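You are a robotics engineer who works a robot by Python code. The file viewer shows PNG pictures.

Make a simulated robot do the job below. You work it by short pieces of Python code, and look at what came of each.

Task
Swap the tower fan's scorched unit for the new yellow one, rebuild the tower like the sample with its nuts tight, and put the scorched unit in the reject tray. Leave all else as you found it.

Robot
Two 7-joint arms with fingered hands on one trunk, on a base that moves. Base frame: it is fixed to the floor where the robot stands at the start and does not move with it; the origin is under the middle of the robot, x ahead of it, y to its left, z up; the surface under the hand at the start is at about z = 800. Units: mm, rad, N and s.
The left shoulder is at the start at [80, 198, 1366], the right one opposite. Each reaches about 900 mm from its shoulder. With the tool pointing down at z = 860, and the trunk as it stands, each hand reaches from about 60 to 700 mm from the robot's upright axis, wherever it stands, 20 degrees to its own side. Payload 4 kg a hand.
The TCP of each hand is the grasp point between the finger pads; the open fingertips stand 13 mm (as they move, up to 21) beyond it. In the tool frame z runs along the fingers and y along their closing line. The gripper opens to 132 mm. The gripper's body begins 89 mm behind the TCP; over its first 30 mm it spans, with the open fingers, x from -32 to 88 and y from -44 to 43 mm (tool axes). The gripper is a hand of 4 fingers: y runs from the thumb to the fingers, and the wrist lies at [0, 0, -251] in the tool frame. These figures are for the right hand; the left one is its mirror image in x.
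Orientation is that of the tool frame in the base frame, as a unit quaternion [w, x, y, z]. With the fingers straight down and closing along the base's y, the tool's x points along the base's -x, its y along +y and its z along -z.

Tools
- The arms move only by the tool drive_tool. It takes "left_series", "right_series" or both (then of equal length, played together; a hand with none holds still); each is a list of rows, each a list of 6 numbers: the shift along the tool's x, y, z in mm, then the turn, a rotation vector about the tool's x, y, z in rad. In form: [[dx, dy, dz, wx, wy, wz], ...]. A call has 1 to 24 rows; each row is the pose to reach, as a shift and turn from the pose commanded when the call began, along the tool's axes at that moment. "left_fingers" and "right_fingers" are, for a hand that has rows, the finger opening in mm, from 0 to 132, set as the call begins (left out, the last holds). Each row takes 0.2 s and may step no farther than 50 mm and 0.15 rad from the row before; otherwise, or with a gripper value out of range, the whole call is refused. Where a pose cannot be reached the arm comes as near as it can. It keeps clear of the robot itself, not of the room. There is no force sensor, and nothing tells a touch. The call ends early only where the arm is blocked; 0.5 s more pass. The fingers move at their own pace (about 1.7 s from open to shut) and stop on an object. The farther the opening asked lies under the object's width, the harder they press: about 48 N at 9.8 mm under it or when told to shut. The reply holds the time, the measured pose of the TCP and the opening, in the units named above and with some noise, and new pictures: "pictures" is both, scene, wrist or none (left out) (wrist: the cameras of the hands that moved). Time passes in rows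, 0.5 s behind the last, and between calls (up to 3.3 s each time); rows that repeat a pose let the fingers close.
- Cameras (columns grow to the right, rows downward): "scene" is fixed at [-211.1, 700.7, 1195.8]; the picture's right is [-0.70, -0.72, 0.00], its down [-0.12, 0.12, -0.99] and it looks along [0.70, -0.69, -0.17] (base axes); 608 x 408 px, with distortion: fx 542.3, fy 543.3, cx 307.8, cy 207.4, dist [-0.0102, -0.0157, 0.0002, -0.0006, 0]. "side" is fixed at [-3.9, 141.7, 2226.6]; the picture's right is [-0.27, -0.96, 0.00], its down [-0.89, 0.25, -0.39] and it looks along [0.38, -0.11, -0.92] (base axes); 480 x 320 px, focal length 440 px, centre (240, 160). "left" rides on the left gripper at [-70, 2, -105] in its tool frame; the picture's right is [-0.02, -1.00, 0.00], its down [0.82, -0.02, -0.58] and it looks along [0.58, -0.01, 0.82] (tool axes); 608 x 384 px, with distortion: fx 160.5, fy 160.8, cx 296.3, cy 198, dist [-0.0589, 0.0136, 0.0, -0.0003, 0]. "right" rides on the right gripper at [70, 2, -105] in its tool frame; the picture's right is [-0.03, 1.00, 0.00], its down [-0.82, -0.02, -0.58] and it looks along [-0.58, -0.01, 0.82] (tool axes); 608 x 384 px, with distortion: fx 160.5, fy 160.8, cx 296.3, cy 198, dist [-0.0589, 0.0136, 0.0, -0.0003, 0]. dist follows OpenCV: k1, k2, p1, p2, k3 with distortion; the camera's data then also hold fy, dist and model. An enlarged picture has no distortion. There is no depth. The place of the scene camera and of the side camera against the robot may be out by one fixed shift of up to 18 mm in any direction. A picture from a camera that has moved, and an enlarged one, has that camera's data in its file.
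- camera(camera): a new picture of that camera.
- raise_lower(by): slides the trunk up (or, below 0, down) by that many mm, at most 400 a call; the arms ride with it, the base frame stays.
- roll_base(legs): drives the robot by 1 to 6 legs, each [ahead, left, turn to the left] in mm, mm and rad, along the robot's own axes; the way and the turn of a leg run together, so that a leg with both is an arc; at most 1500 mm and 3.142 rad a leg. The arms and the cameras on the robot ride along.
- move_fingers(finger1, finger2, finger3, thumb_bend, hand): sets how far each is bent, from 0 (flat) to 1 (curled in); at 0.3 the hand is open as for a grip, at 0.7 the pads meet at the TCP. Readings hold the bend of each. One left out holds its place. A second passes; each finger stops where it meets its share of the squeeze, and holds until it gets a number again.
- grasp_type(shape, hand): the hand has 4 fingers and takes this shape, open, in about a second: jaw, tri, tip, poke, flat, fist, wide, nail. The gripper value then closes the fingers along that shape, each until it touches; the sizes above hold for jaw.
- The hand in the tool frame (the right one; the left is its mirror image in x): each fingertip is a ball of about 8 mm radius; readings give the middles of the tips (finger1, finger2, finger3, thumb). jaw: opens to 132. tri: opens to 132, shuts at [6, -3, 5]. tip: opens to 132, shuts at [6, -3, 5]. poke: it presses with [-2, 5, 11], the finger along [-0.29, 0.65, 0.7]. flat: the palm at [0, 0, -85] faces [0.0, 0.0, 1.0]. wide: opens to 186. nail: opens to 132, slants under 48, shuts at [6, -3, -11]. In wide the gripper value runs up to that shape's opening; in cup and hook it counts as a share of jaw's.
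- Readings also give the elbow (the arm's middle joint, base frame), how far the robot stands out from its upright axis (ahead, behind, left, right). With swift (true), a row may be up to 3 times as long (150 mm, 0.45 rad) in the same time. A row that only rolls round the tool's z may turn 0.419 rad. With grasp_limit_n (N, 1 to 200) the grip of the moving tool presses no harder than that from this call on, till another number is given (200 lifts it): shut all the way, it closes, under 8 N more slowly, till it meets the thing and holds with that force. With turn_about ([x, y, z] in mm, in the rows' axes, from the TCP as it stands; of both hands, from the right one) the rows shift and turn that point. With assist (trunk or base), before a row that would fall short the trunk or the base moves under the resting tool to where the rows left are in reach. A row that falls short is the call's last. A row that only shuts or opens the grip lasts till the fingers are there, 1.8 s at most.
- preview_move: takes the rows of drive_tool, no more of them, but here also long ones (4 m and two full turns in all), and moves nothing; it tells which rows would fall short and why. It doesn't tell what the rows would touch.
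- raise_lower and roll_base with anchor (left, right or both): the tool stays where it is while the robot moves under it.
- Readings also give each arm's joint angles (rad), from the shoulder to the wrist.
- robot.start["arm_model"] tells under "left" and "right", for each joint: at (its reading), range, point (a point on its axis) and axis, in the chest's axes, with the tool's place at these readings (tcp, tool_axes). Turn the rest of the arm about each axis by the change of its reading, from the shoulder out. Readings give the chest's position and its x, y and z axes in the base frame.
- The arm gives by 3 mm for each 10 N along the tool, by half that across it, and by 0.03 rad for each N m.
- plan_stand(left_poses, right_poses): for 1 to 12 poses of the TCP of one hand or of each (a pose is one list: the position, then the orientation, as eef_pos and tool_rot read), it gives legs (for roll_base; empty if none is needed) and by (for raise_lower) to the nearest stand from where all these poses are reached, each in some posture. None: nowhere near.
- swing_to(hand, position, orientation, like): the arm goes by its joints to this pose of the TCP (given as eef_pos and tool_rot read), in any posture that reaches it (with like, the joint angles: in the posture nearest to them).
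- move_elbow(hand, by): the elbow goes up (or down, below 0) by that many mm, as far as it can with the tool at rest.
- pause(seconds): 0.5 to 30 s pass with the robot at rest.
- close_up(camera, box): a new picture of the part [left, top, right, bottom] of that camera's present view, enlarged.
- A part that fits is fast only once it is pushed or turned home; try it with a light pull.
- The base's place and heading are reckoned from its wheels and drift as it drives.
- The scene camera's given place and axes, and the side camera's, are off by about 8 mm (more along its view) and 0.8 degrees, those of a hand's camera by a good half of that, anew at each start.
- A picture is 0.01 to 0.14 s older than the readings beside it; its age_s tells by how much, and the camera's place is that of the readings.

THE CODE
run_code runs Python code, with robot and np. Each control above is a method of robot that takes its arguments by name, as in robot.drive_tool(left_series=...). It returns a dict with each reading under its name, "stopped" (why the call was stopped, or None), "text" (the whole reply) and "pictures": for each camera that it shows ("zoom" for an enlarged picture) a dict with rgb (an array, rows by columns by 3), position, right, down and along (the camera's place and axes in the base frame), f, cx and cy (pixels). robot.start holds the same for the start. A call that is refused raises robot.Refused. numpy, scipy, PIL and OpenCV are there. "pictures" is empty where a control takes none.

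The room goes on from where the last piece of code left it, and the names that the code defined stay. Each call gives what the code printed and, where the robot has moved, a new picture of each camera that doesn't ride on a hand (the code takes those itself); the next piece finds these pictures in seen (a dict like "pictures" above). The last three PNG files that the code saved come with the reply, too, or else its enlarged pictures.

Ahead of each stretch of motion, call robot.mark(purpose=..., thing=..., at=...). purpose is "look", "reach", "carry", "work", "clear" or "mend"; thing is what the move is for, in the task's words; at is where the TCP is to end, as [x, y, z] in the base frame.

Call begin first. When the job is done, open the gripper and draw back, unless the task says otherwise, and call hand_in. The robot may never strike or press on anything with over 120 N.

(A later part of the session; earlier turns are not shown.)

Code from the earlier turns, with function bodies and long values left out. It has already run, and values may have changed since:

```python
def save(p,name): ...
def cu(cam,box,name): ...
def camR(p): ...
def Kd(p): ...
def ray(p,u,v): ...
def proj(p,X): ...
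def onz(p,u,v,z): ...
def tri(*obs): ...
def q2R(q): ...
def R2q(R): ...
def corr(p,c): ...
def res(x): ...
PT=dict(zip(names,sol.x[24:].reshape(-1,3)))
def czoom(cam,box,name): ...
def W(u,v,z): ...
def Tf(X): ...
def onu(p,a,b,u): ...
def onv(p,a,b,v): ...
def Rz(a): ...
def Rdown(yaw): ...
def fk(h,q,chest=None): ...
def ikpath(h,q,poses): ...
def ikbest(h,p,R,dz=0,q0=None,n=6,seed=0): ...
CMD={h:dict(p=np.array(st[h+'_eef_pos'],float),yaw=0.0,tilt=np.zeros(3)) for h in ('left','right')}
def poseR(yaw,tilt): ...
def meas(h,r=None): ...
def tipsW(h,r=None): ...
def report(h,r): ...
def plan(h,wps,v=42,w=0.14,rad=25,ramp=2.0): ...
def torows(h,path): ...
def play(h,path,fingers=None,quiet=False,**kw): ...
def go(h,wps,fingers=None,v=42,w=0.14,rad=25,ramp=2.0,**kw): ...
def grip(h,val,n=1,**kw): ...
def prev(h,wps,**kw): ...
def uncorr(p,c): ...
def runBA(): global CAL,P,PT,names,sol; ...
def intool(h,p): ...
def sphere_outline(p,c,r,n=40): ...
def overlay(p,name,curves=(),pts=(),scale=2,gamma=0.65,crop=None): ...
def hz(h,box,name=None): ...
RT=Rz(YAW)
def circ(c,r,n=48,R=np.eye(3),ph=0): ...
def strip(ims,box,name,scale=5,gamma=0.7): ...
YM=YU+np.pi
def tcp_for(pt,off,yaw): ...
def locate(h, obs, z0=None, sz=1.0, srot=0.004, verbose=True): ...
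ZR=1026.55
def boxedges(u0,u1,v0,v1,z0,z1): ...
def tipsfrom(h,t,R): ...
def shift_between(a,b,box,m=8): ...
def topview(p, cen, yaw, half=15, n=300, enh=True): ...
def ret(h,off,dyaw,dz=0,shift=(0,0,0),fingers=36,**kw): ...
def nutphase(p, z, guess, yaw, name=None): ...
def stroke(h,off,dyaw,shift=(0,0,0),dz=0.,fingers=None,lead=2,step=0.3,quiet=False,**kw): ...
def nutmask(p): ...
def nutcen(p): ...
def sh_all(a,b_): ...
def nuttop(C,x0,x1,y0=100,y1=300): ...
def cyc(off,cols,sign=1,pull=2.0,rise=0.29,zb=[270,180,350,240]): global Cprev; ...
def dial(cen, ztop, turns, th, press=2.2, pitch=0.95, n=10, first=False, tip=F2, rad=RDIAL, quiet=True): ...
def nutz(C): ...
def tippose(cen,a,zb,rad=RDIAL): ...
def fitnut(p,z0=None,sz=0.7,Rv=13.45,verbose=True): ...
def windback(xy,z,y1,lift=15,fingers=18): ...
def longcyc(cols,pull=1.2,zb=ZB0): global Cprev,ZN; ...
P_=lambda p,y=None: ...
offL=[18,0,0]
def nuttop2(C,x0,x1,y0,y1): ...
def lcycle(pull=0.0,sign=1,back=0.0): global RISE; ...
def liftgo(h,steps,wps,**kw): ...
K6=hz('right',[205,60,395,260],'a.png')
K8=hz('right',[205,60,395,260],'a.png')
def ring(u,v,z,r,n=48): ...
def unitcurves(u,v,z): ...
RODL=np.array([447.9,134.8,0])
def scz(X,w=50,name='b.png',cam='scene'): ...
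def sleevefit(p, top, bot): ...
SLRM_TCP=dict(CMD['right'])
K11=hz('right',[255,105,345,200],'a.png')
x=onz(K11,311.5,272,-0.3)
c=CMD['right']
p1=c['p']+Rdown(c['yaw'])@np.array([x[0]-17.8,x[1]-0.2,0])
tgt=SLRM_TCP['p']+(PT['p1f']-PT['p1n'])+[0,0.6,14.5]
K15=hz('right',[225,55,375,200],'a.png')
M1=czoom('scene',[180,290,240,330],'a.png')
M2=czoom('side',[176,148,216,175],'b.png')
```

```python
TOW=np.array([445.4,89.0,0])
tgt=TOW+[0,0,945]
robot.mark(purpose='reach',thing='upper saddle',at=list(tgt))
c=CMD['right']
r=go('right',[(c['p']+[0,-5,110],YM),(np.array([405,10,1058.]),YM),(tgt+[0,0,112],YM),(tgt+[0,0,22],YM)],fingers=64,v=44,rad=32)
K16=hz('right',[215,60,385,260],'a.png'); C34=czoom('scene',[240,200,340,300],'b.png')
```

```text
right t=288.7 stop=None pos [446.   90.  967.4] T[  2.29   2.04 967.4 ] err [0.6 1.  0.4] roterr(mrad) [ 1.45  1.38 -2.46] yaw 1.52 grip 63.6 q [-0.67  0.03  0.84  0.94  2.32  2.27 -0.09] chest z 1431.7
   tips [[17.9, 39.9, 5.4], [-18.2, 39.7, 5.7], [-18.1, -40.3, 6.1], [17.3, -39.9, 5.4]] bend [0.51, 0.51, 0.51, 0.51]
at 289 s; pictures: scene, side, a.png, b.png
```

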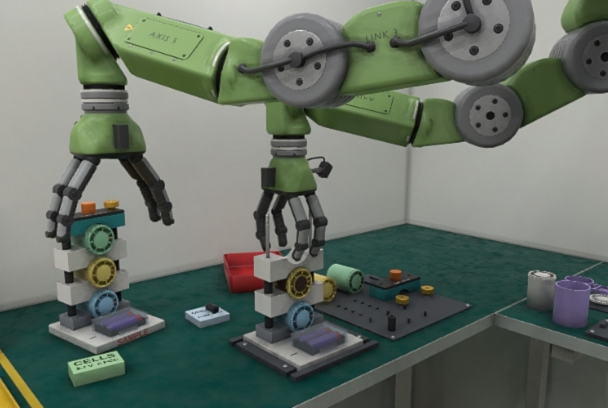

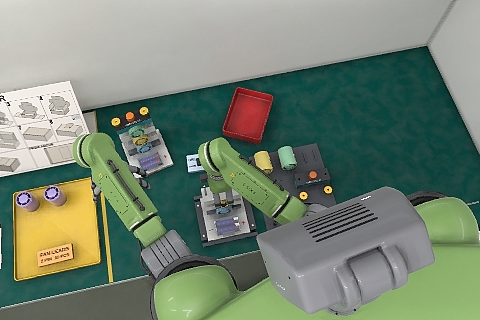

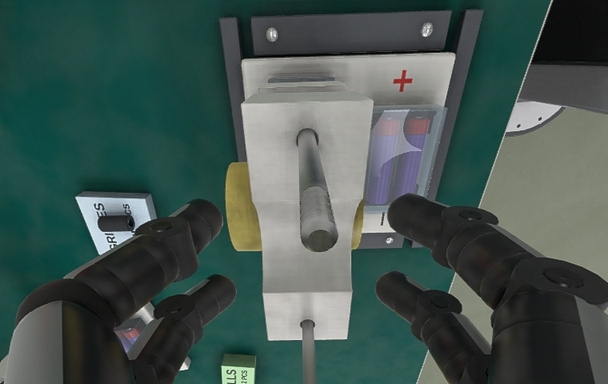

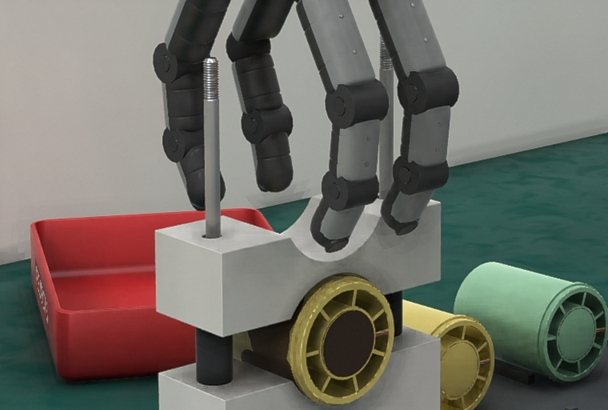

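```python
ZS2=955.0
def sadobs(K,pts,z=ZS2): return [(K,(u,v,z),*p) for (u,v),p in zip([(21.6,-57.4),(-21.6,-57.4),(21.6,57.4),(-21.6,57.4)],pts)]
t,R=locate('right',sadobs(K16,[(243,102),(374,100),(267,339),(347,338)]),z0=968,sz=1,srot=0.006)
xs=R.T@(np.array([0,0,ZS2])-t); print('saddle top centre in tool',xs)
c=CMD['right']; p1=c['p']+Rdown(c['yaw'])@np.array([xs[0],xs[1],xs[2]+8.4])
r=go('right',[(p1,None)],v=11,ramp=1,fingers=58,quiet=True)
r=play('right',[P_(p1)]*3,fingers=32,grasp_limit_n=42); SAD_TCP=dict(CMD['right'])
K17=hz('right',[215,60,385,260],'a.png'); C35=czoom('scene',[250,230,330,295],'b.png')
```

```text
TCP in tower [  0.99  -1.15 966.71] minus cmd [-0.75 -2.16 -0.29] rot mrad [-3.62 -0.12  3.83] res [-0.2  0.4  0.  -0.2  1.1 -0.5 -0.7 -0.3]
saddle top centre in tool [-1.19  0.99 11.7 ]
right t=291.0 stop=None pos [443.1  90.2 948.6] T[ -0.62   2.09 948.6 ] err [-1.38 -0.05  1.7 ] roterr(mrad) [ 1.45  1.38 -2.46] yaw 1.52 grip 40.1 q [-0.67  0.04  0.78  0.94  2.37  2.2  -0.05] chest z 1431.7
   tips [[17.9, 28.0, 3.8], [-17.9, 27.4, 4.0], [-18.0, -26.5, 3.7], [18.5, -25.5, 3.9]] bend [0.59, 0.59, 0.6, 0.58]
at 291 s; pictures: scene, side, a.png, b.png
```

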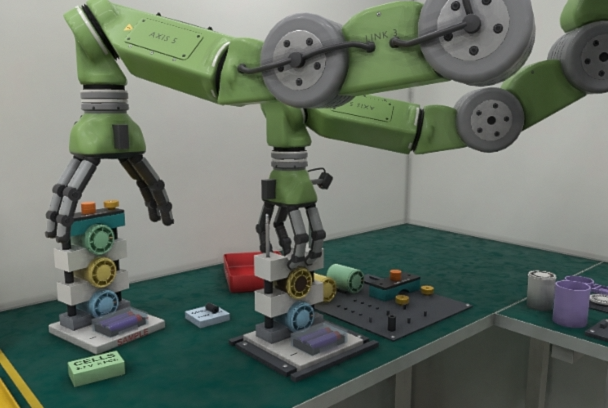

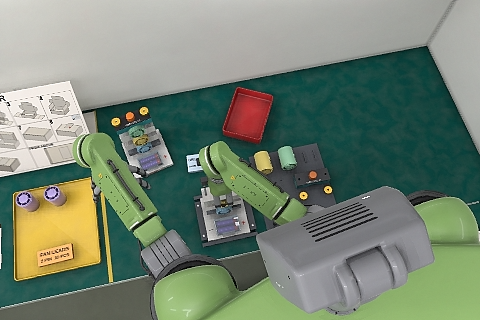

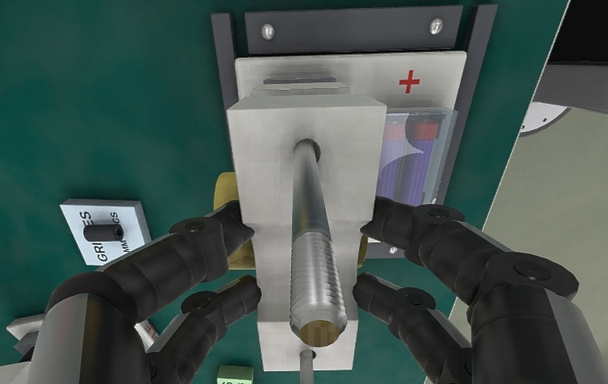

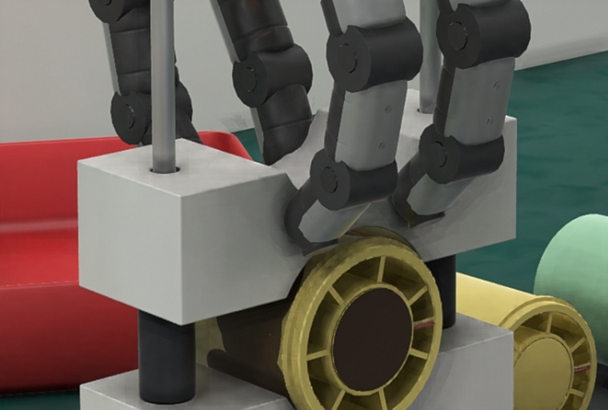

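```python
c=CMD['right']; robot.mark(purpose='carry',thing='upper saddle',at=list(c['p']+[0,0,120]))
r=go('right',[(c['p']+[0,0,80],None)],v=10,ramp=2)
K18=hz('right',[215,60,385,260],'a.png'); C36=czoom('scene',[240,180,340,270],'b.png')
```

```text
right t=293.6 stop=None pos [ 442.9   90.3 1028.3] T[  -0.82    2.18 1028.3 ] err [-1.58  0.05  1.4 ] roterr(mrad) [ 1.45  1.38 -2.46] yaw 1.52 grip 40.4 q [-0.67 -0.02  1.07  0.86  2.19  2.46 -0.23] chest z 1431.7
   tips [[17.9, 28.0, 3.8], [-17.9, 27.4, 4.0], [-18.0, -26.5, 3.7], [18.7, -25.8, 4.3]] bend [0.59, 0.59, 0.6, 0.58]
at 294 s; pictures: scene, side, a.png, b.png
```

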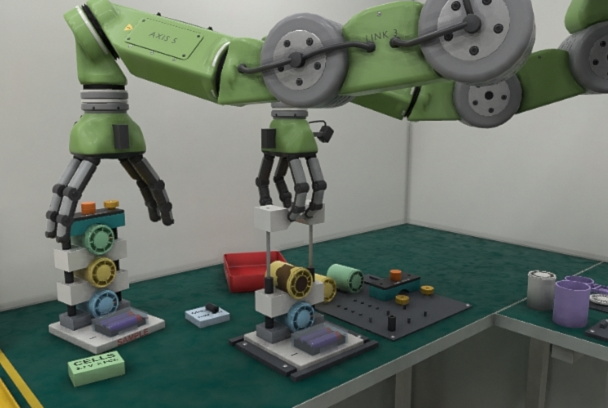

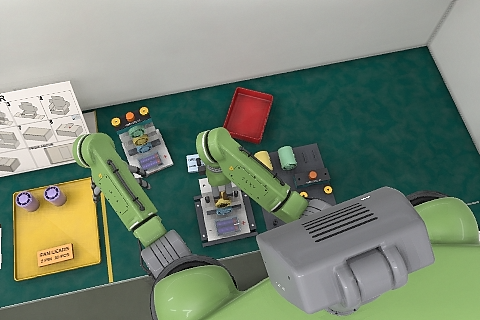

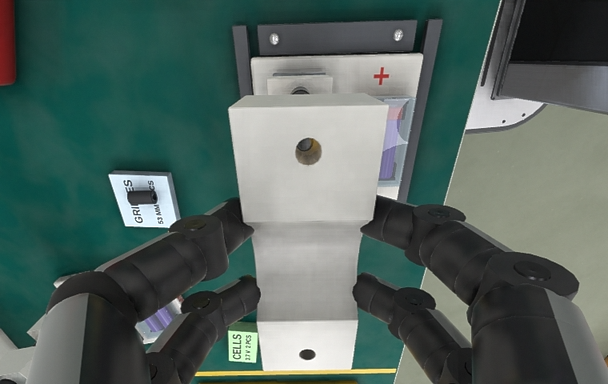

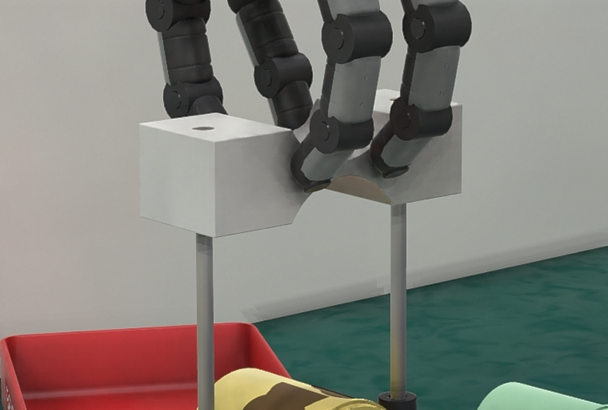

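```python
c=CMD['right']; SAD_MAT=np.array([343.,-226.,833.])
robot.mark(purpose='carry',thing='upper saddle',at=list(SAD_MAT-[0,0,4]))
r=liftgo('right',[4,12,20,28,36,43],[(c['p']+[0,0,56],YM),(np.array([380,-120,1065.]),YM),(SAD_MAT+[0,0,100],YM),(SAD_MAT,YM)],v=38,rad=45,ramp=2.5)
E16=scz(SAD_MAT-[0,0,10],110,'b.png'); K19=hz('right',[215,60,385,260],'a.png'); C37=czoom('scene',[245,245,345,315],'c.png')
```

```text
right t=299.1 stop=None pos [ 341.5 -225.2  834.6] T[ -85.01 -318.35  834.6 ] err [-1.5  0.8  1.6] roterr(mrad) [ 1.45  1.38 -2.46] yaw 1.52 grip 40.4 q [ 0.11 -0.69  0.87  1.34  2.56  1.84 -0.64] chest z 1425.6
   tips [[17.9, 28.0, 3.8], [-17.9, 27.4, 4.0], [-18.0, -26.5, 3.7], [18.0, -26.7, 4.2]] bend [0.59, 0.59, 0.6, 0.58]
at 299 s; pictures: scene, side, b.png, a.png, c.png
```

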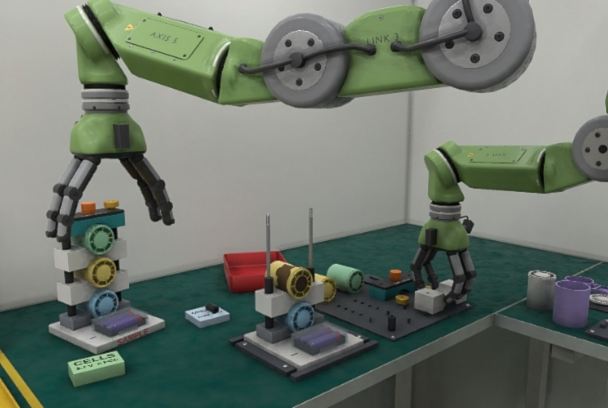

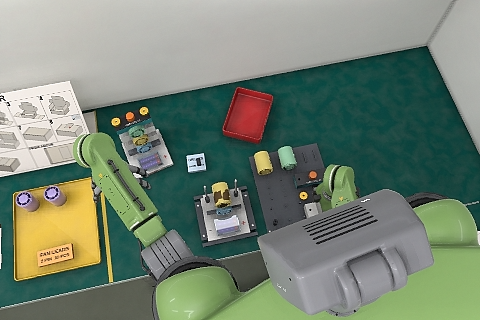

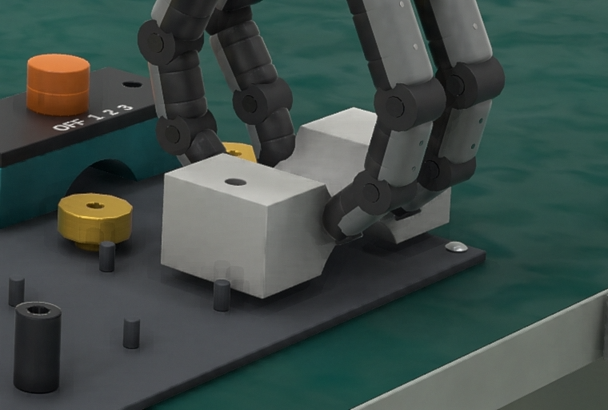

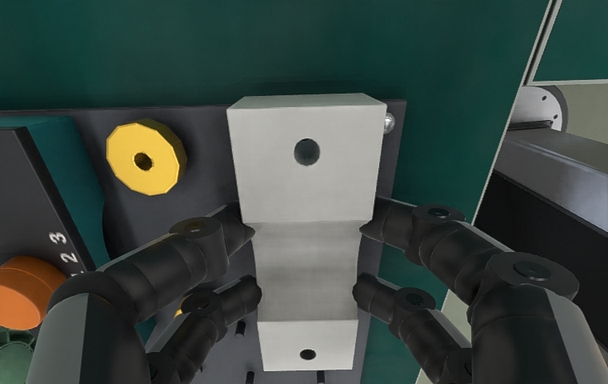

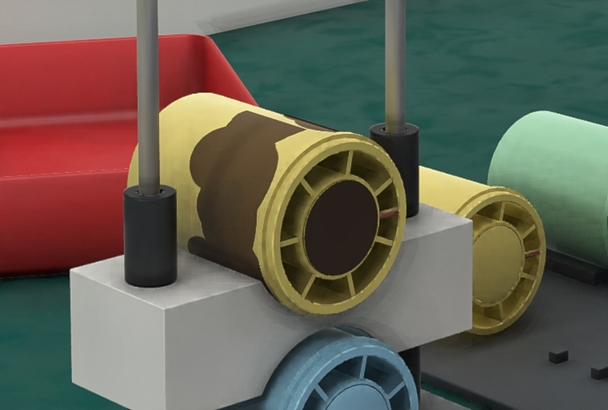

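```python
c=CMD['right']; r=go('right',[(c['p']-[0,0,5],None)],v=3,ramp=1); SADM_TCP=dict(CMD['right'])
c=CMD['right']; robot.mark(purpose='clear',thing='upper saddle',at=list(c['p']+[0,0,40]))
play('right',[P_(c['p']),P_(c['p']),P_(c['p']+[0,0,10]),P_(c['p']+[0,0,36])],fingers=56,quiet=True)
K20=hz('right',[215,60,385,260]); K20c=dict(CMD['right'])
tgt=np.array([445.2,89.6,926.0])
robot.mark(purpose='reach',thing='scorched unit',at=list(tgt))
c=CMD['right']
r=go('right',[(c['p']+[0,10,90],YM),(np.array([420,-40,1058.]),YM),(tgt+[0,0,132],YM),(tgt+[0,0,32],YM)],fingers=86,v=44,rad=32)
K21=hz('right',[205,60,395,260],'a.png'); C38=czoom('scene',[235,150,355,310],'b.png'); TR=czoom('side',[205,78,295,148],'c.png')
```

```text
right t=300.0 stop=None pos [ 342.1 -225.7  829.4] T[ -84.39 -318.81  829.4 ] err [-0.9  0.3  1.4] roterr(mrad) [ 1.45  1.38 -3.91] yaw 1.52 grip 40.6 q [ 0.11 -0.68  0.85  1.33  2.57  1.82 -0.63] chest z 1426.3
   tips [[17.9, 28.0, 3.8], [-17.9, 27.4, 4.0], [-18.0, -26.5, 3.7], [18.0, -26.7, 4.2]] bend [0.59, 0.59, 0.6, 0.58]
right t=306.5 stop=None pos [443.1  90.6 958.6] T[ -0.64   2.49 958.6 ] err [-2.1  1.   0.6] roterr(mrad) [ 0.    0.   -1.08] yaw 1.52 grip 82.2 q [-0.67  0.02  0.85  0.93  2.33  2.25 -0.08] chest z 1426.3
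   tips [[17.6, 51.3, 5.2], [-17.9, 51.3, 5.2], [-18.1, -51.2, 4.6], [18.4, -50.6, 5.1]] bend [0.44, 0.44, 0.44, 0.45]
at 307 s; pictures: scene, side, a.png, b.png, c.png
```

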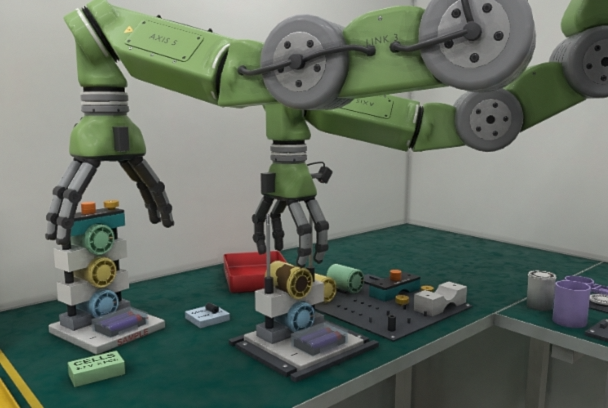

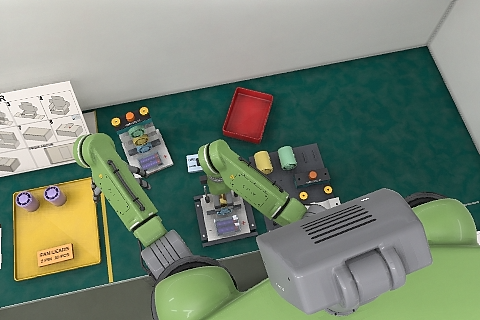

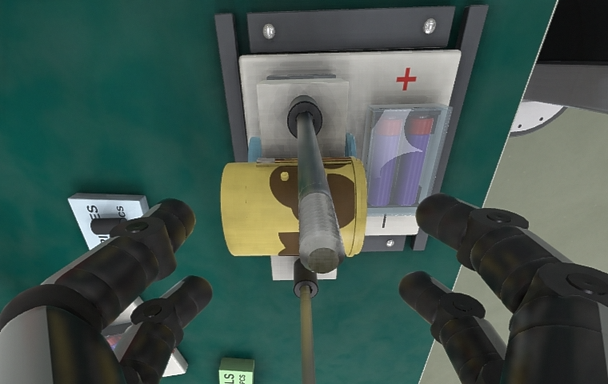

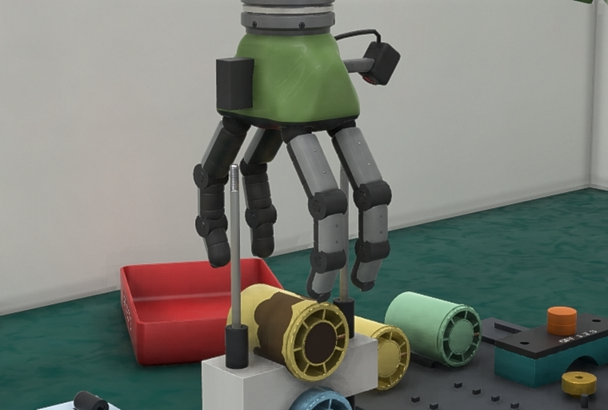

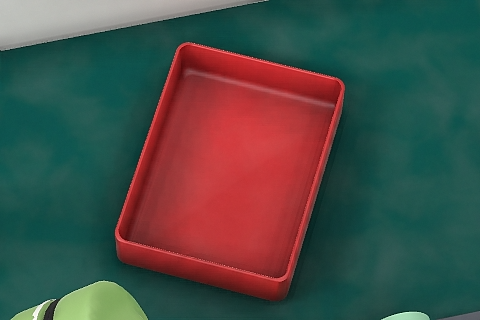

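```python
e0,e1=onz(K21,220.5,198,26.3),onz(K21,368,198,26.3); print('ends',e0,e1,'rods',onz(K21,323,262,958.6-ZR),onz(K21,305,119,958.6-921.3))
TC=np.array([onz(TR,*a,838) for a in [(180,39),(347,79),(288,283),(113,238)]]); print(TC,TC.mean(0))
print('box gap',onu(C38,233,108,0)[2]-ZR)
c=CMD['right']; p1=c['p']+Rdown(c['yaw'])@np.array([-0.5,(e0[1]+e1[1])/2,30.5])
r=go('right',[(p1,None)],v=11,ramp=1,quiet=True)
r=play('right',[P_(p1)]*3,fingers=54,grasp_limit_n=34); SC_TCP=dict(CMD['right'])
K22=hz('right',[205,60,395,260],'a.png'); C39=czoom('scene',[235,165,355,315],'b.png')
TRAY=np.array([716.,-84.,850.]); TL=np.array([0,-0.42,0])
wps=[(p1+[0,0,22],YM),(W(105,1,958),YM),(np.array([640,0,945.]),YM-0.7,TL*.4),(TRAY+[-12,5,55],0.1,TL),(TRAY,0.1,TL)]
prev('right',wps,v=40,rad=35)
```

```text
ends [ 17.65 -37.46  26.3 ] [16.28 28.5  26.3 ] rods [ 46.64   0.63 -67.95] [47.13  0.72 37.3 ]
[[ 866.77  -76.86  838.  ]
 [ 794.36 -195.99  838.  ]
 [ 632.67  -98.34  838.  ]
 [ 706.23   21.16  838.  ]] [750.01 -87.51 838.  ]
box gap 35.6396824434421
right t=309.3 stop=None pos [449.6  89.9 928.7] T[  5.89   2.14 928.7 ] err [-0.1   0.04  1.2 ] roterr(mrad) [ 0.    0.   -1.08] yaw 1.52 grip 60.2 q [-0.66  0.07  0.75  0.91  2.4   2.14 -0.02] chest z 1426.3
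   tips [[17.7, 39.5, 4.8], [-17.6, 39.2, 5.0], [-17.7, -37.8, 4.7], [19.5, -37.1, 5.2]] bend [0.51, 0.51, 0.52, 0.52]
17 every row is in reach
right fingertips at the last pose, as now bent (base frame): [[697.0, -46.0, 838.0], [730.0, -43.0, 853.0], [737.0, -120.0, 856.0], [703.0, -123.0, 841.0]]
at 309 s; pictures: scene, side, a.png, b.png
```

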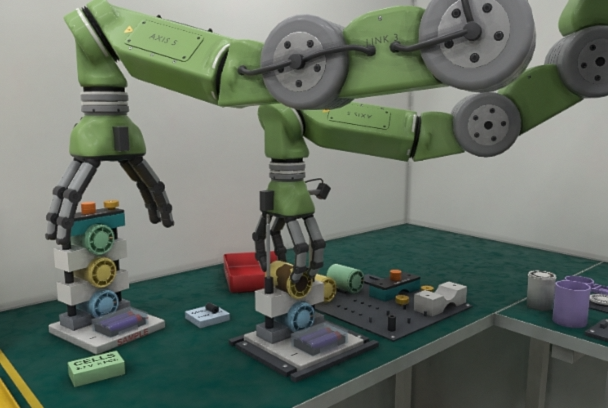

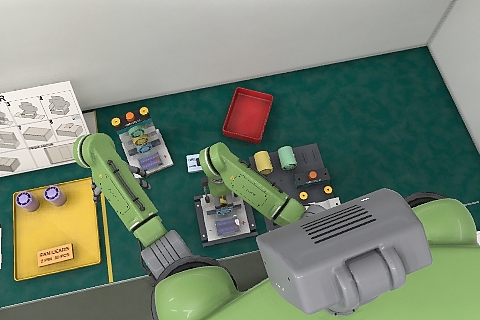

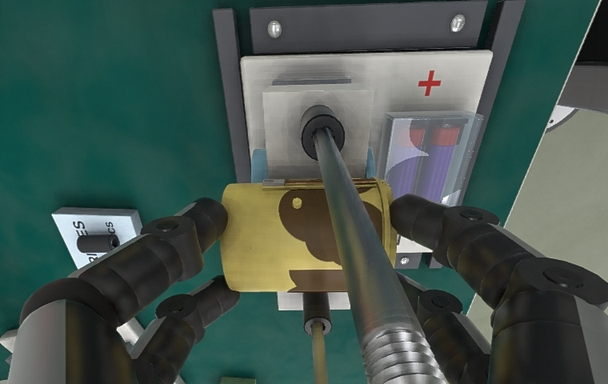

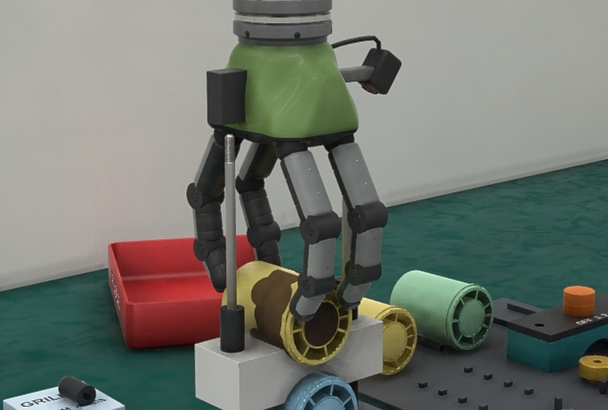

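```python
c=CMD['right']; p1=c['p'].copy(); TRAY=np.array([720.,-74.5,853.]); TL=np.array([0,-0.45,0])
wps=[(p1+[1,0,26],YM),(W(110,1,962),YM),(np.array([640,10,950.]),YM-0.75,TL*.4),(TRAY+[-10,5,58],0.0,TL),(TRAY,0.0,TL)]
prev('right',wps,v=40,rad=30)
robot.mark(purpose='carry',thing='scorched unit',at=list(TRAY-[0,0,5]))
r=liftgo('right',[3,9],wps,v=40,rad=30)
TR2=czoom('side',[205,78,295,148],'c.png'); K23=hz('right',[170,40,430,290],'a.png'); C40=czoom('scene',[205,215,305,300],'b.png')
```

```text
18 every row is in reach
right fingertips at the last pose, as now bent (base frame): [[705.0, -34.0, 842.0], [738.0, -35.0, 858.0], [738.0, -112.0, 858.0], [704.0, -111.0, 842.0]]
right t=314.2 stop=None pos [720.6 -73.7 855.4] T[ 285.34 -146.57  855.4 ] err [0.6 0.8 2.4] roterr(mrad) [-2.4  0.3  1.5] yaw 0.00 grip 60.2 q [-0.23  0.82 -0.07  0.49  2.76  0.94  1.62] chest z 1427.0
   tips [[18.1, 39.2, 4.8], [-17.6, 39.2, 5.0], [-17.7, -37.8, 4.7], [19.5, -37.1, 5.2]] bend [0.51, 0.51, 0.52, 0.52]
at 314 s; pictures: scene, side, c.png, a.png, b.png
```

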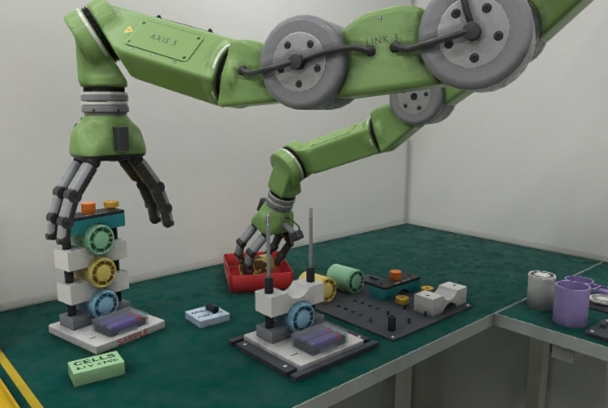

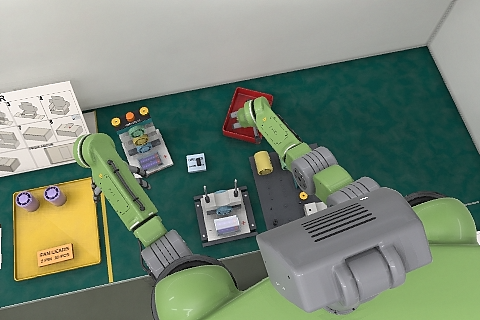

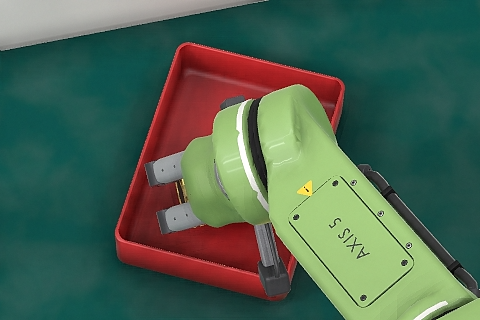

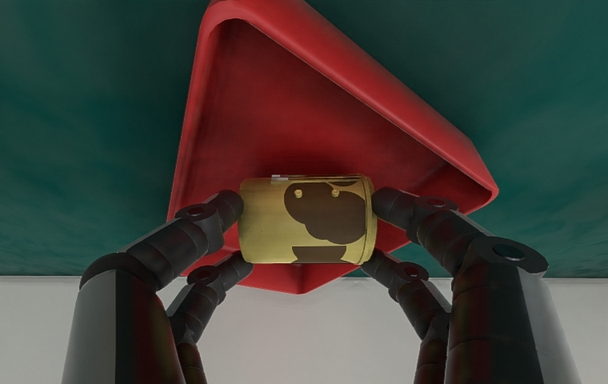

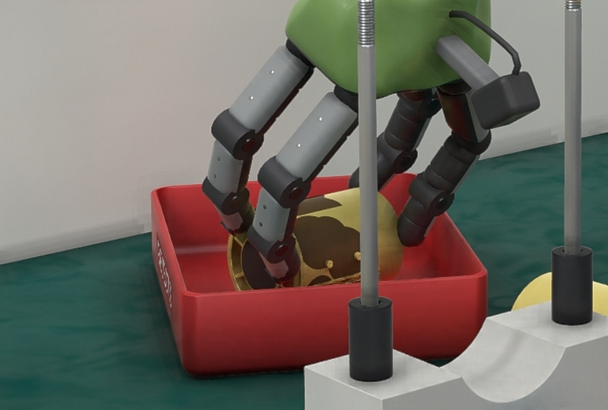

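```python
c=CMD['right']; r=go('right',[(c['p']-[0,0,7],None)],v=4,ramp=1)
c=CMD['right']; robot.mark(purpose='clear',thing='scorched unit',at=list(c['p']+[-10,0,55]))
PT_=lambda p: np.r_[p,CMD['right']['yaw'],CMD['right']['tilt']]
play('right',[PT_(c['p']),PT_(c['p']),PT_(c['p']+[-3,0,10]),PT_(c['p']+[-10,0,34])],fingers=80,quiet=True)
tgt=np.array([549.5,-82.9,849.3])
robot.mark(purpose='reach',thing='new yellow unit',at=list(tgt))
c=CMD['right']
r=go('right',[(c['p']+[-22,0,45],0.15,TL*.9),(tgt+[8,0,85],YM-0.05,TL*0),(tgt+[0,0,30],YM,TL*0)],fingers=86,v=40,rad=25)
K24=hz('right',[205,60,395,260],'a.png'); E17=scz(tgt,100,'b.png'); TR2=czoom('side',[205,78,295,148],'c.png')
```

```text
right t=315.2 stop=None pos [720.5 -74.4 849.1] T[ 285.28 -147.27  849.1 ] err [0.5 0.1 3.1] roterr(mrad) [ 1.5  -1.65  2.39] yaw 0.00 grip 60.2 q [-0.23  0.89 -0.12  0.42  2.77  0.87  1.65] chest z 1426.5
   tips [[18.0, 39.9, 4.7], [-17.6, 39.2, 5.0], [-17.7, -37.8, 4.7], [19.5, -37.1, 5.2]] bend [0.51, 0.51, 0.52, 0.52]
right t=321.3 stop=None pos [549.5 -83.9 879.7] T[ 115.04 -166.    879.7 ] err [ 0.  -1.   0.4] roterr(mrad) [-1.38  1.45  3.2 ] yaw 1.52 grip 85.1 q [-0.24  0.2   0.53  0.86  2.51  1.94 -0.34] chest z 1426.4
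   tips [[18.2, 49.8, 4.5], [-18.1, 50.6, 4.9], [-18.3, -51.4, 4.3], [19.4, -51.1, 5.3]] bend [0.44, 0.44, 0.44, 0.44]
at 321 s; pictures: scene, side, a.png, b.png, c.png
```

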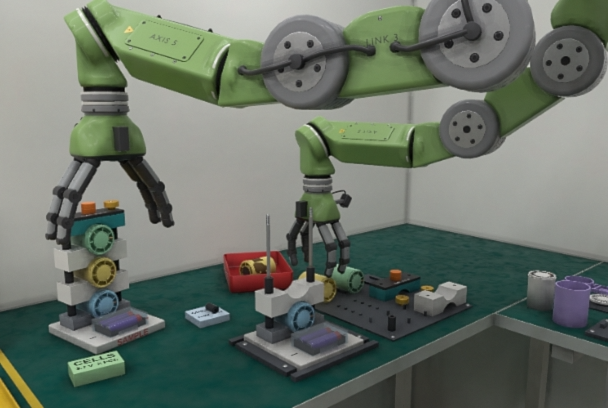

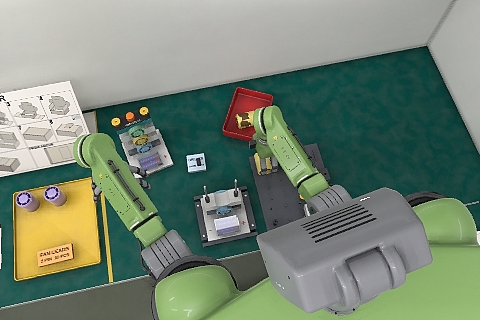

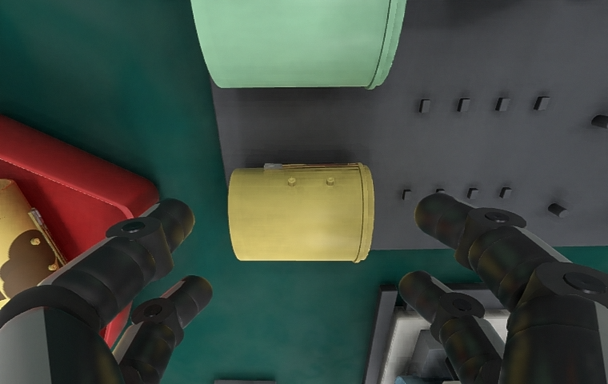

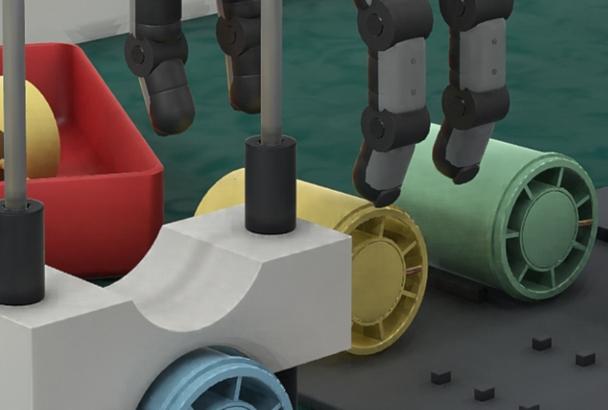

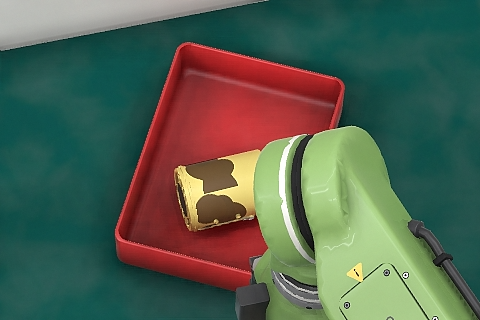

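```python
def unitaxis(K,ynear,yfar,xl,xr,xm=300,Rr=25.6):
    o,w1=ray(K,xm,ynear); _,w2=ray(K,xm,yfar); w1=w1[[0,2]]/np.linalg.norm(w1[[0,2]]); w2=w2[[0,2]]/np.linalg.norm(w2[[0,2]])
    b=(w1+w2)/np.linalg.norm(w1+w2); d=Rr/np.sin(np.arccos(w1@w2)/2); ax=o[[0,2]]+b*d; nz=ax[1]-b[1]*Rr
    ym=(ynear+yfar)/2-8; e0,e1=onz(K,xl,ym,nz),onz(K,xr,ym,nz); return np.array([ax[0],(e0[1]+e1[1])/2,ax[1]]),e1[1]-e0[1]
print('green before',unitaxis(K6,167,259,230.5,375),'green held',unitaxis(K8,190,299,220,399))
ax,L=unitaxis(K24,168,261,228,374); print(ax,L)
c=CMD['right']; dz=49.5-19.8; p1=c['p']+Rdown(c['yaw'])@np.array([ax[0]-(ax[2]-49.5)*(-0.46),ax[1],dz]); print(p1-c['p'])
r=go('right',[(p1,None)],v=12,ramp=1,quiet=True)
r=play('right',[P_(p1)]*3,fingers=54,grasp_limit_n=34); YEL_TCP=dict(CMD['right'])
K25=hz('right',[205,60,395,260],'a.png'); E17=scz(p1,100,'b.png')
```

```text
green before (array([-4.94, -0.63, 55.93]), np.float64(68.95331843729718)) green held (array([-5.17,  1.44, 22.1 ]), np.float64(68.84105802830153))
[-4.8  -1.48 53.68] 68.72639275996193
[  1.64   2.79 -29.7 ]
right t=324.2 stop=None pos [548.6 -78.9 851.2] T[ 113.87 -161.06  851.2 ] err [-2.54  1.21  1.6 ] roterr(mrad) [0.   0.   1.75] yaw 1.52 grip 60.2 q [-0.25  0.26  0.43  0.81  2.57  1.82 -0.27] chest z 1426.4
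   tips [[18.3, 39.3, 5.2], [-17.8, 38.3, 5.9], [-17.1, -38.1, 4.7], [18.3, -38.4, 5.0]] bend [0.51, 0.52, 0.52, 0.51]
at 324 s; pictures: scene, side, a.png, b.png
```

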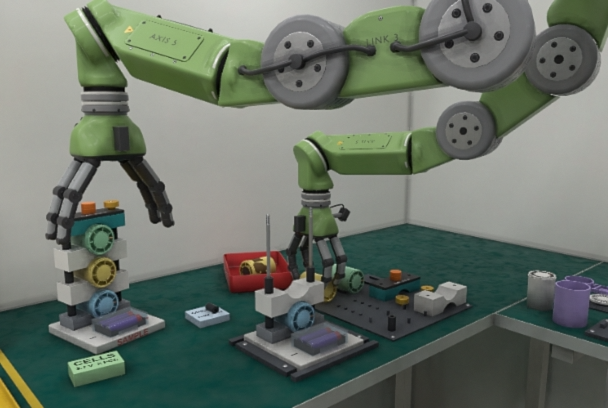

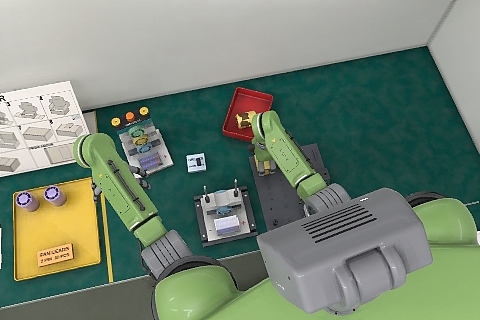

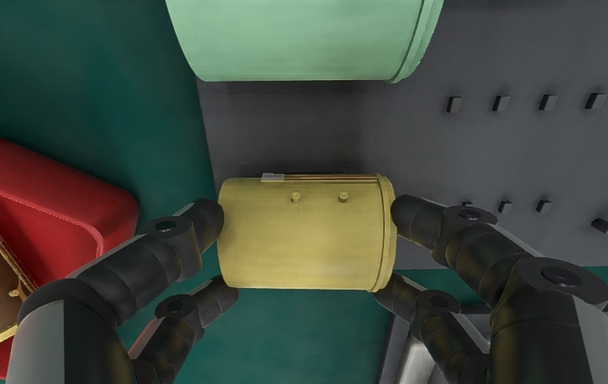

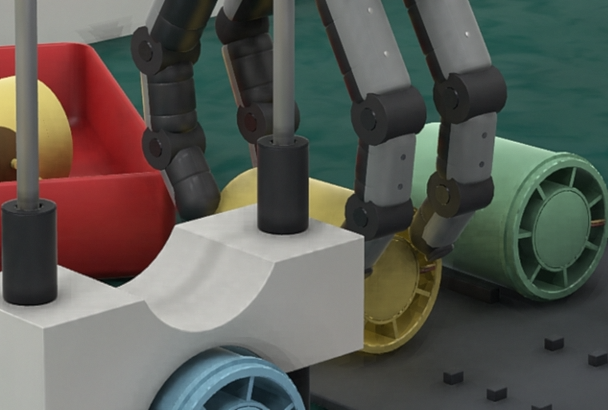

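```python
for Rr in (24.4,24.7,25.0):
    print(Rr,'green before',unitaxis(K6,167,259,230.5,375,Rr=Rr)[0],'green held',unitaxis(K8,190,299,220,399,Rr=Rr),'scorched held',unitaxis(K22,184,292,222,396,Rr=Rr)[0],'new held',unitaxis(K25,179,290,217,396,Rr=Rr)[0])
K26=hz('right',[245,130,355,205],'a.png')
```

```text
24.4 green before [-1.52 -0.7  48.67] green held (array([-1.74,  1.27, 16.43]), np.float64(65.6141334332249)) scorched held [-0.12  1.17 19.35] new held [ 2.81  0.18 17.25]
24.7 green before [-2.37 -0.68 50.48] green held (array([-2.6 ,  1.31, 17.85]), np.float64(66.42086458199405)) scorched held [-0.96  1.21 20.81] new held [ 2.01  0.21 18.68]
25.0 green before [-3.23 -0.67 52.3 ] green held (array([-3.46,  1.35, 19.26]), np.float64(67.22759573076321)) scorched held [-1.79  1.25 22.26] new held [ 1.21  0.24 20.11]
at 324 s; pictures: a.png
```

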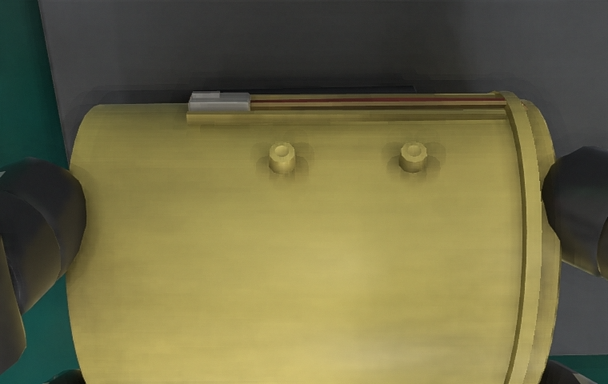

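```python
c=CMD['right']; tgt=np.array([446.0,91.5,935.0])
wps=[(c['p']+[0,0,75],YM),(tgt+RT@np.array([115,-10,24]),YM),(tgt+RT@np.array([60,0,20]),YM),(tgt+[0,0,17],YM),(tgt,YM)]
robot.mark(purpose='carry',thing='new yellow unit',at=list(tgt-[0,0,8]))
r=liftgo('right',[3,10],wps,v=34,rad=30,ramp=2.5)
K27=hz('right',[205,60,395,260],'a.png'); C41=czoom('scene',[235,165,355,315],'b.png'); C42=czoom('scene',[250,245,340,310],'c.png')
```

```text
right t=327.7 stop=None pos [444.8  91.3 936.7] T[  1.02   3.28 936.7 ] err [-1.2 -0.2  1.7] roterr(mrad) [0.   0.   1.75] yaw 1.52 grip 60.2 q [-0.67  0.09  0.67  1.02  2.35  2.22 -0.07] chest z 1426.4
   tips [[18.3, 39.3, 5.2], [-17.8, 38.3, 5.9], [-17.1, -38.1, 4.7], [18.3, -38.4, 5.0]] bend [0.51, 0.52, 0.52, 0.51]
at 328 s; pictures: scene, side, a.png, b.png, c.png
```

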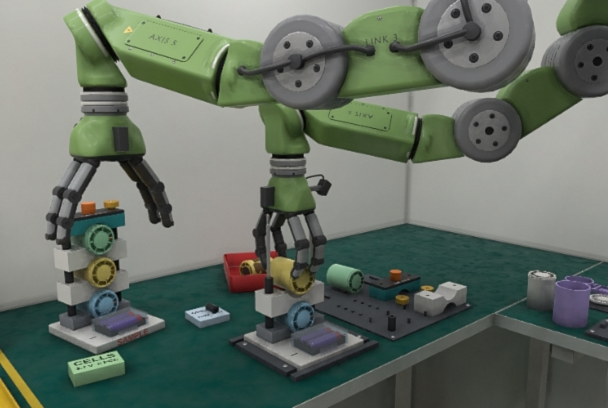

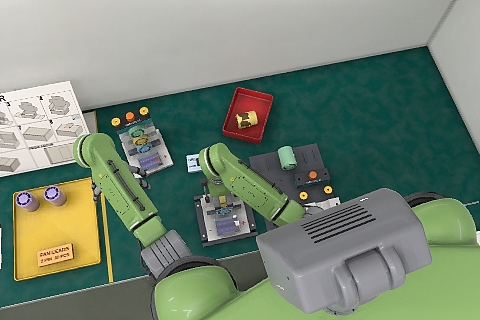

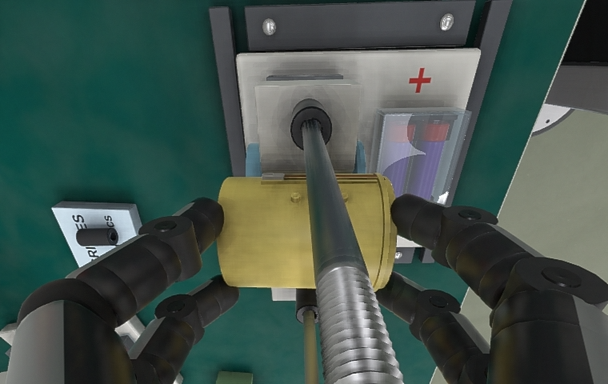

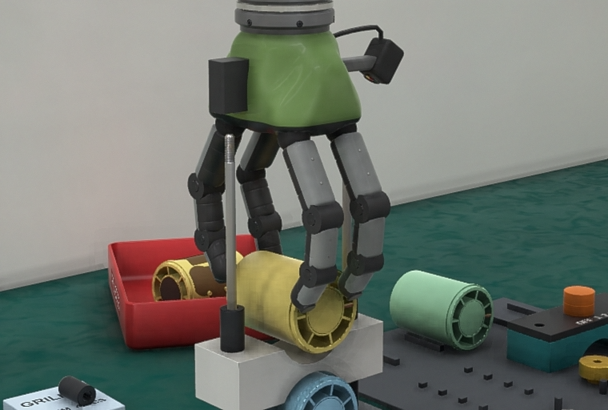

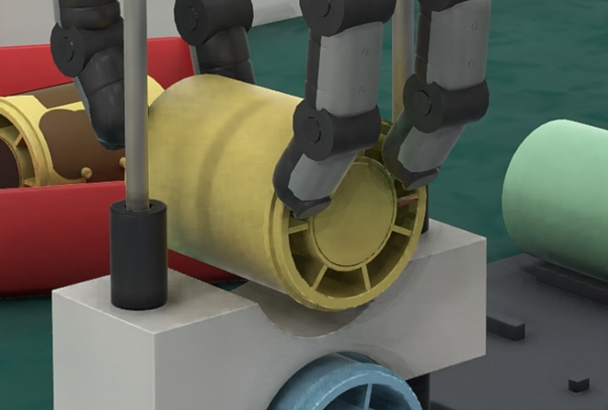

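```python
zs=936.2-895.8
a,b=onz(K27,255,85,zs),onz(K27,358,82,zs); print(a,b,'saddle centre x',(a[0]+b[0])/2-57.4,'y',(a[1]+b[1])/2)
print('sleeves',onz(K27,311,127,936.2-921.3),onz(K27,307,315,936.2-921.3))
print('unit',unitaxis(K27,177,288,217,396,Rr=24.5))
overlay(C42,'c.png',[proj(C42,k) for k in unitcurves(0.5,0.5,917.7)+unitcurves(0.5,0.5,849)[:3]],crop=(120,50,460,410),scale=3)
print('box gap',onu(C41,229,111,0)[2]-ZR)
```

```text
[ 59.49 -19.34  40.4 ] [59.64 22.12 40.4 ] saddle centre x 2.1640958084978124 y 1.3900591459871947
sleeves [47.95  2.34 14.9 ] [-44.46   0.88  14.9 ]
unit (array([ 3.21,  0.21, 18.32]), np.float64(64.79584925571052))
box gap 13.973425624600168
at 328 s; pictures: c.png
```

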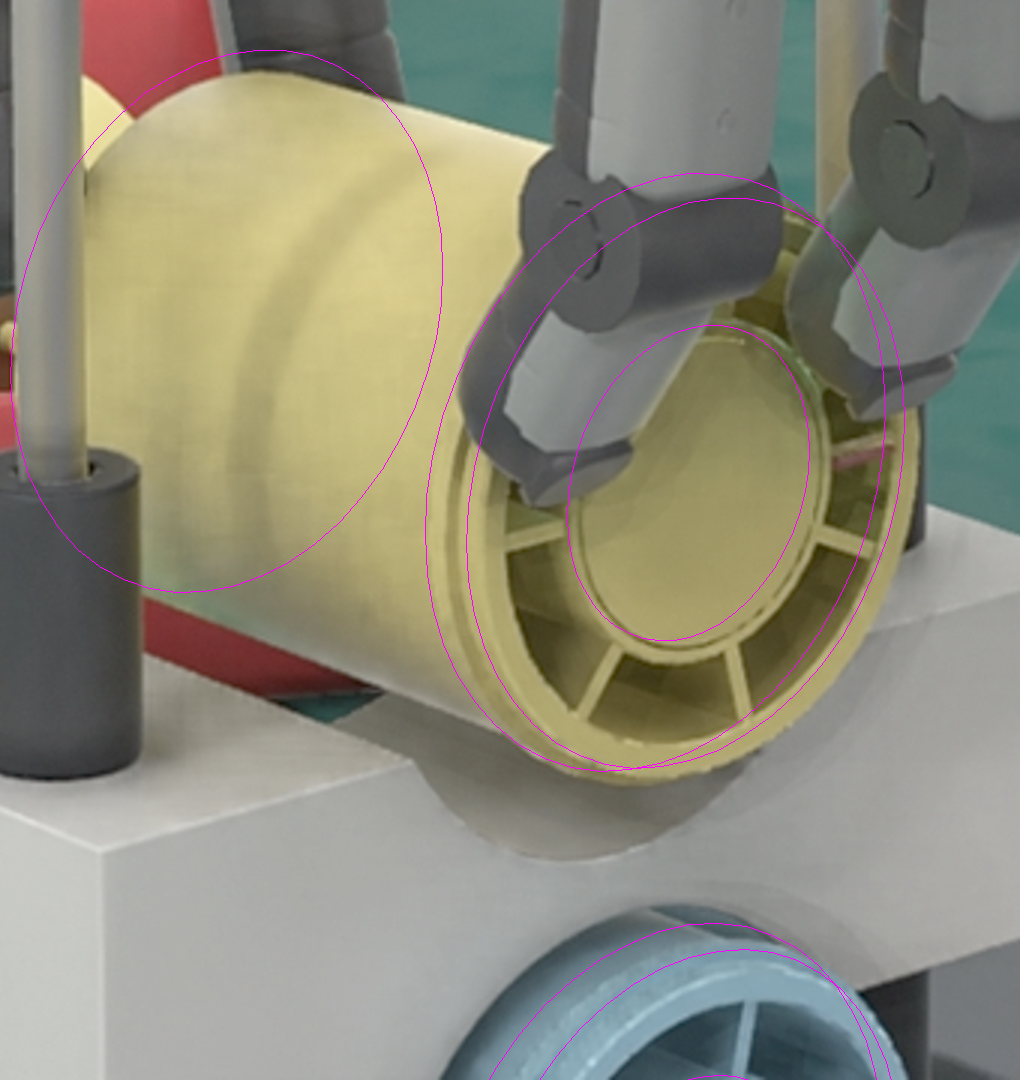

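```python
c=CMD['right']; p1=c['p']+Rdown(c['yaw'])@np.array([-1.7,0.6,9.0])
r=go('right',[(c['p']+Rdown(c['yaw'])@np.array([-1.7,0.6,3.0]),None),(p1,None)],v=3.5,ramp=1,rad=1)
C42=czoom('scene',[250,245,340,310],'c.png'); overlay(C42,'c.png',[proj(C42,k) for k in unitcurves(0.5,0.5,908.3)],crop=(120,50,460,410),scale=3)
K27=hz('right',[205,60,395,260],'a.png')
```

```text
right t=328.8 stop=None pos [445.5  94.2 928.8] T[  1.56   6.21 928.8 ] err [0.01 0.97 2.8 ] roterr(mrad) [0.   0.   1.75] yaw 1.52 grip 60.2 q [-0.68  0.1   0.64  1.01  2.38  2.18 -0.04] chest z 1426.5
   tips [[18.3, 39.3, 5.2], [-17.8, 38.3, 5.9], [-17.1, -38.1, 4.7], [18.3, -38.4, 5.0]] bend [0.51, 0.52, 0.52, 0.51]
at 329 s; pictures: scene, side, c.png, a.png
```

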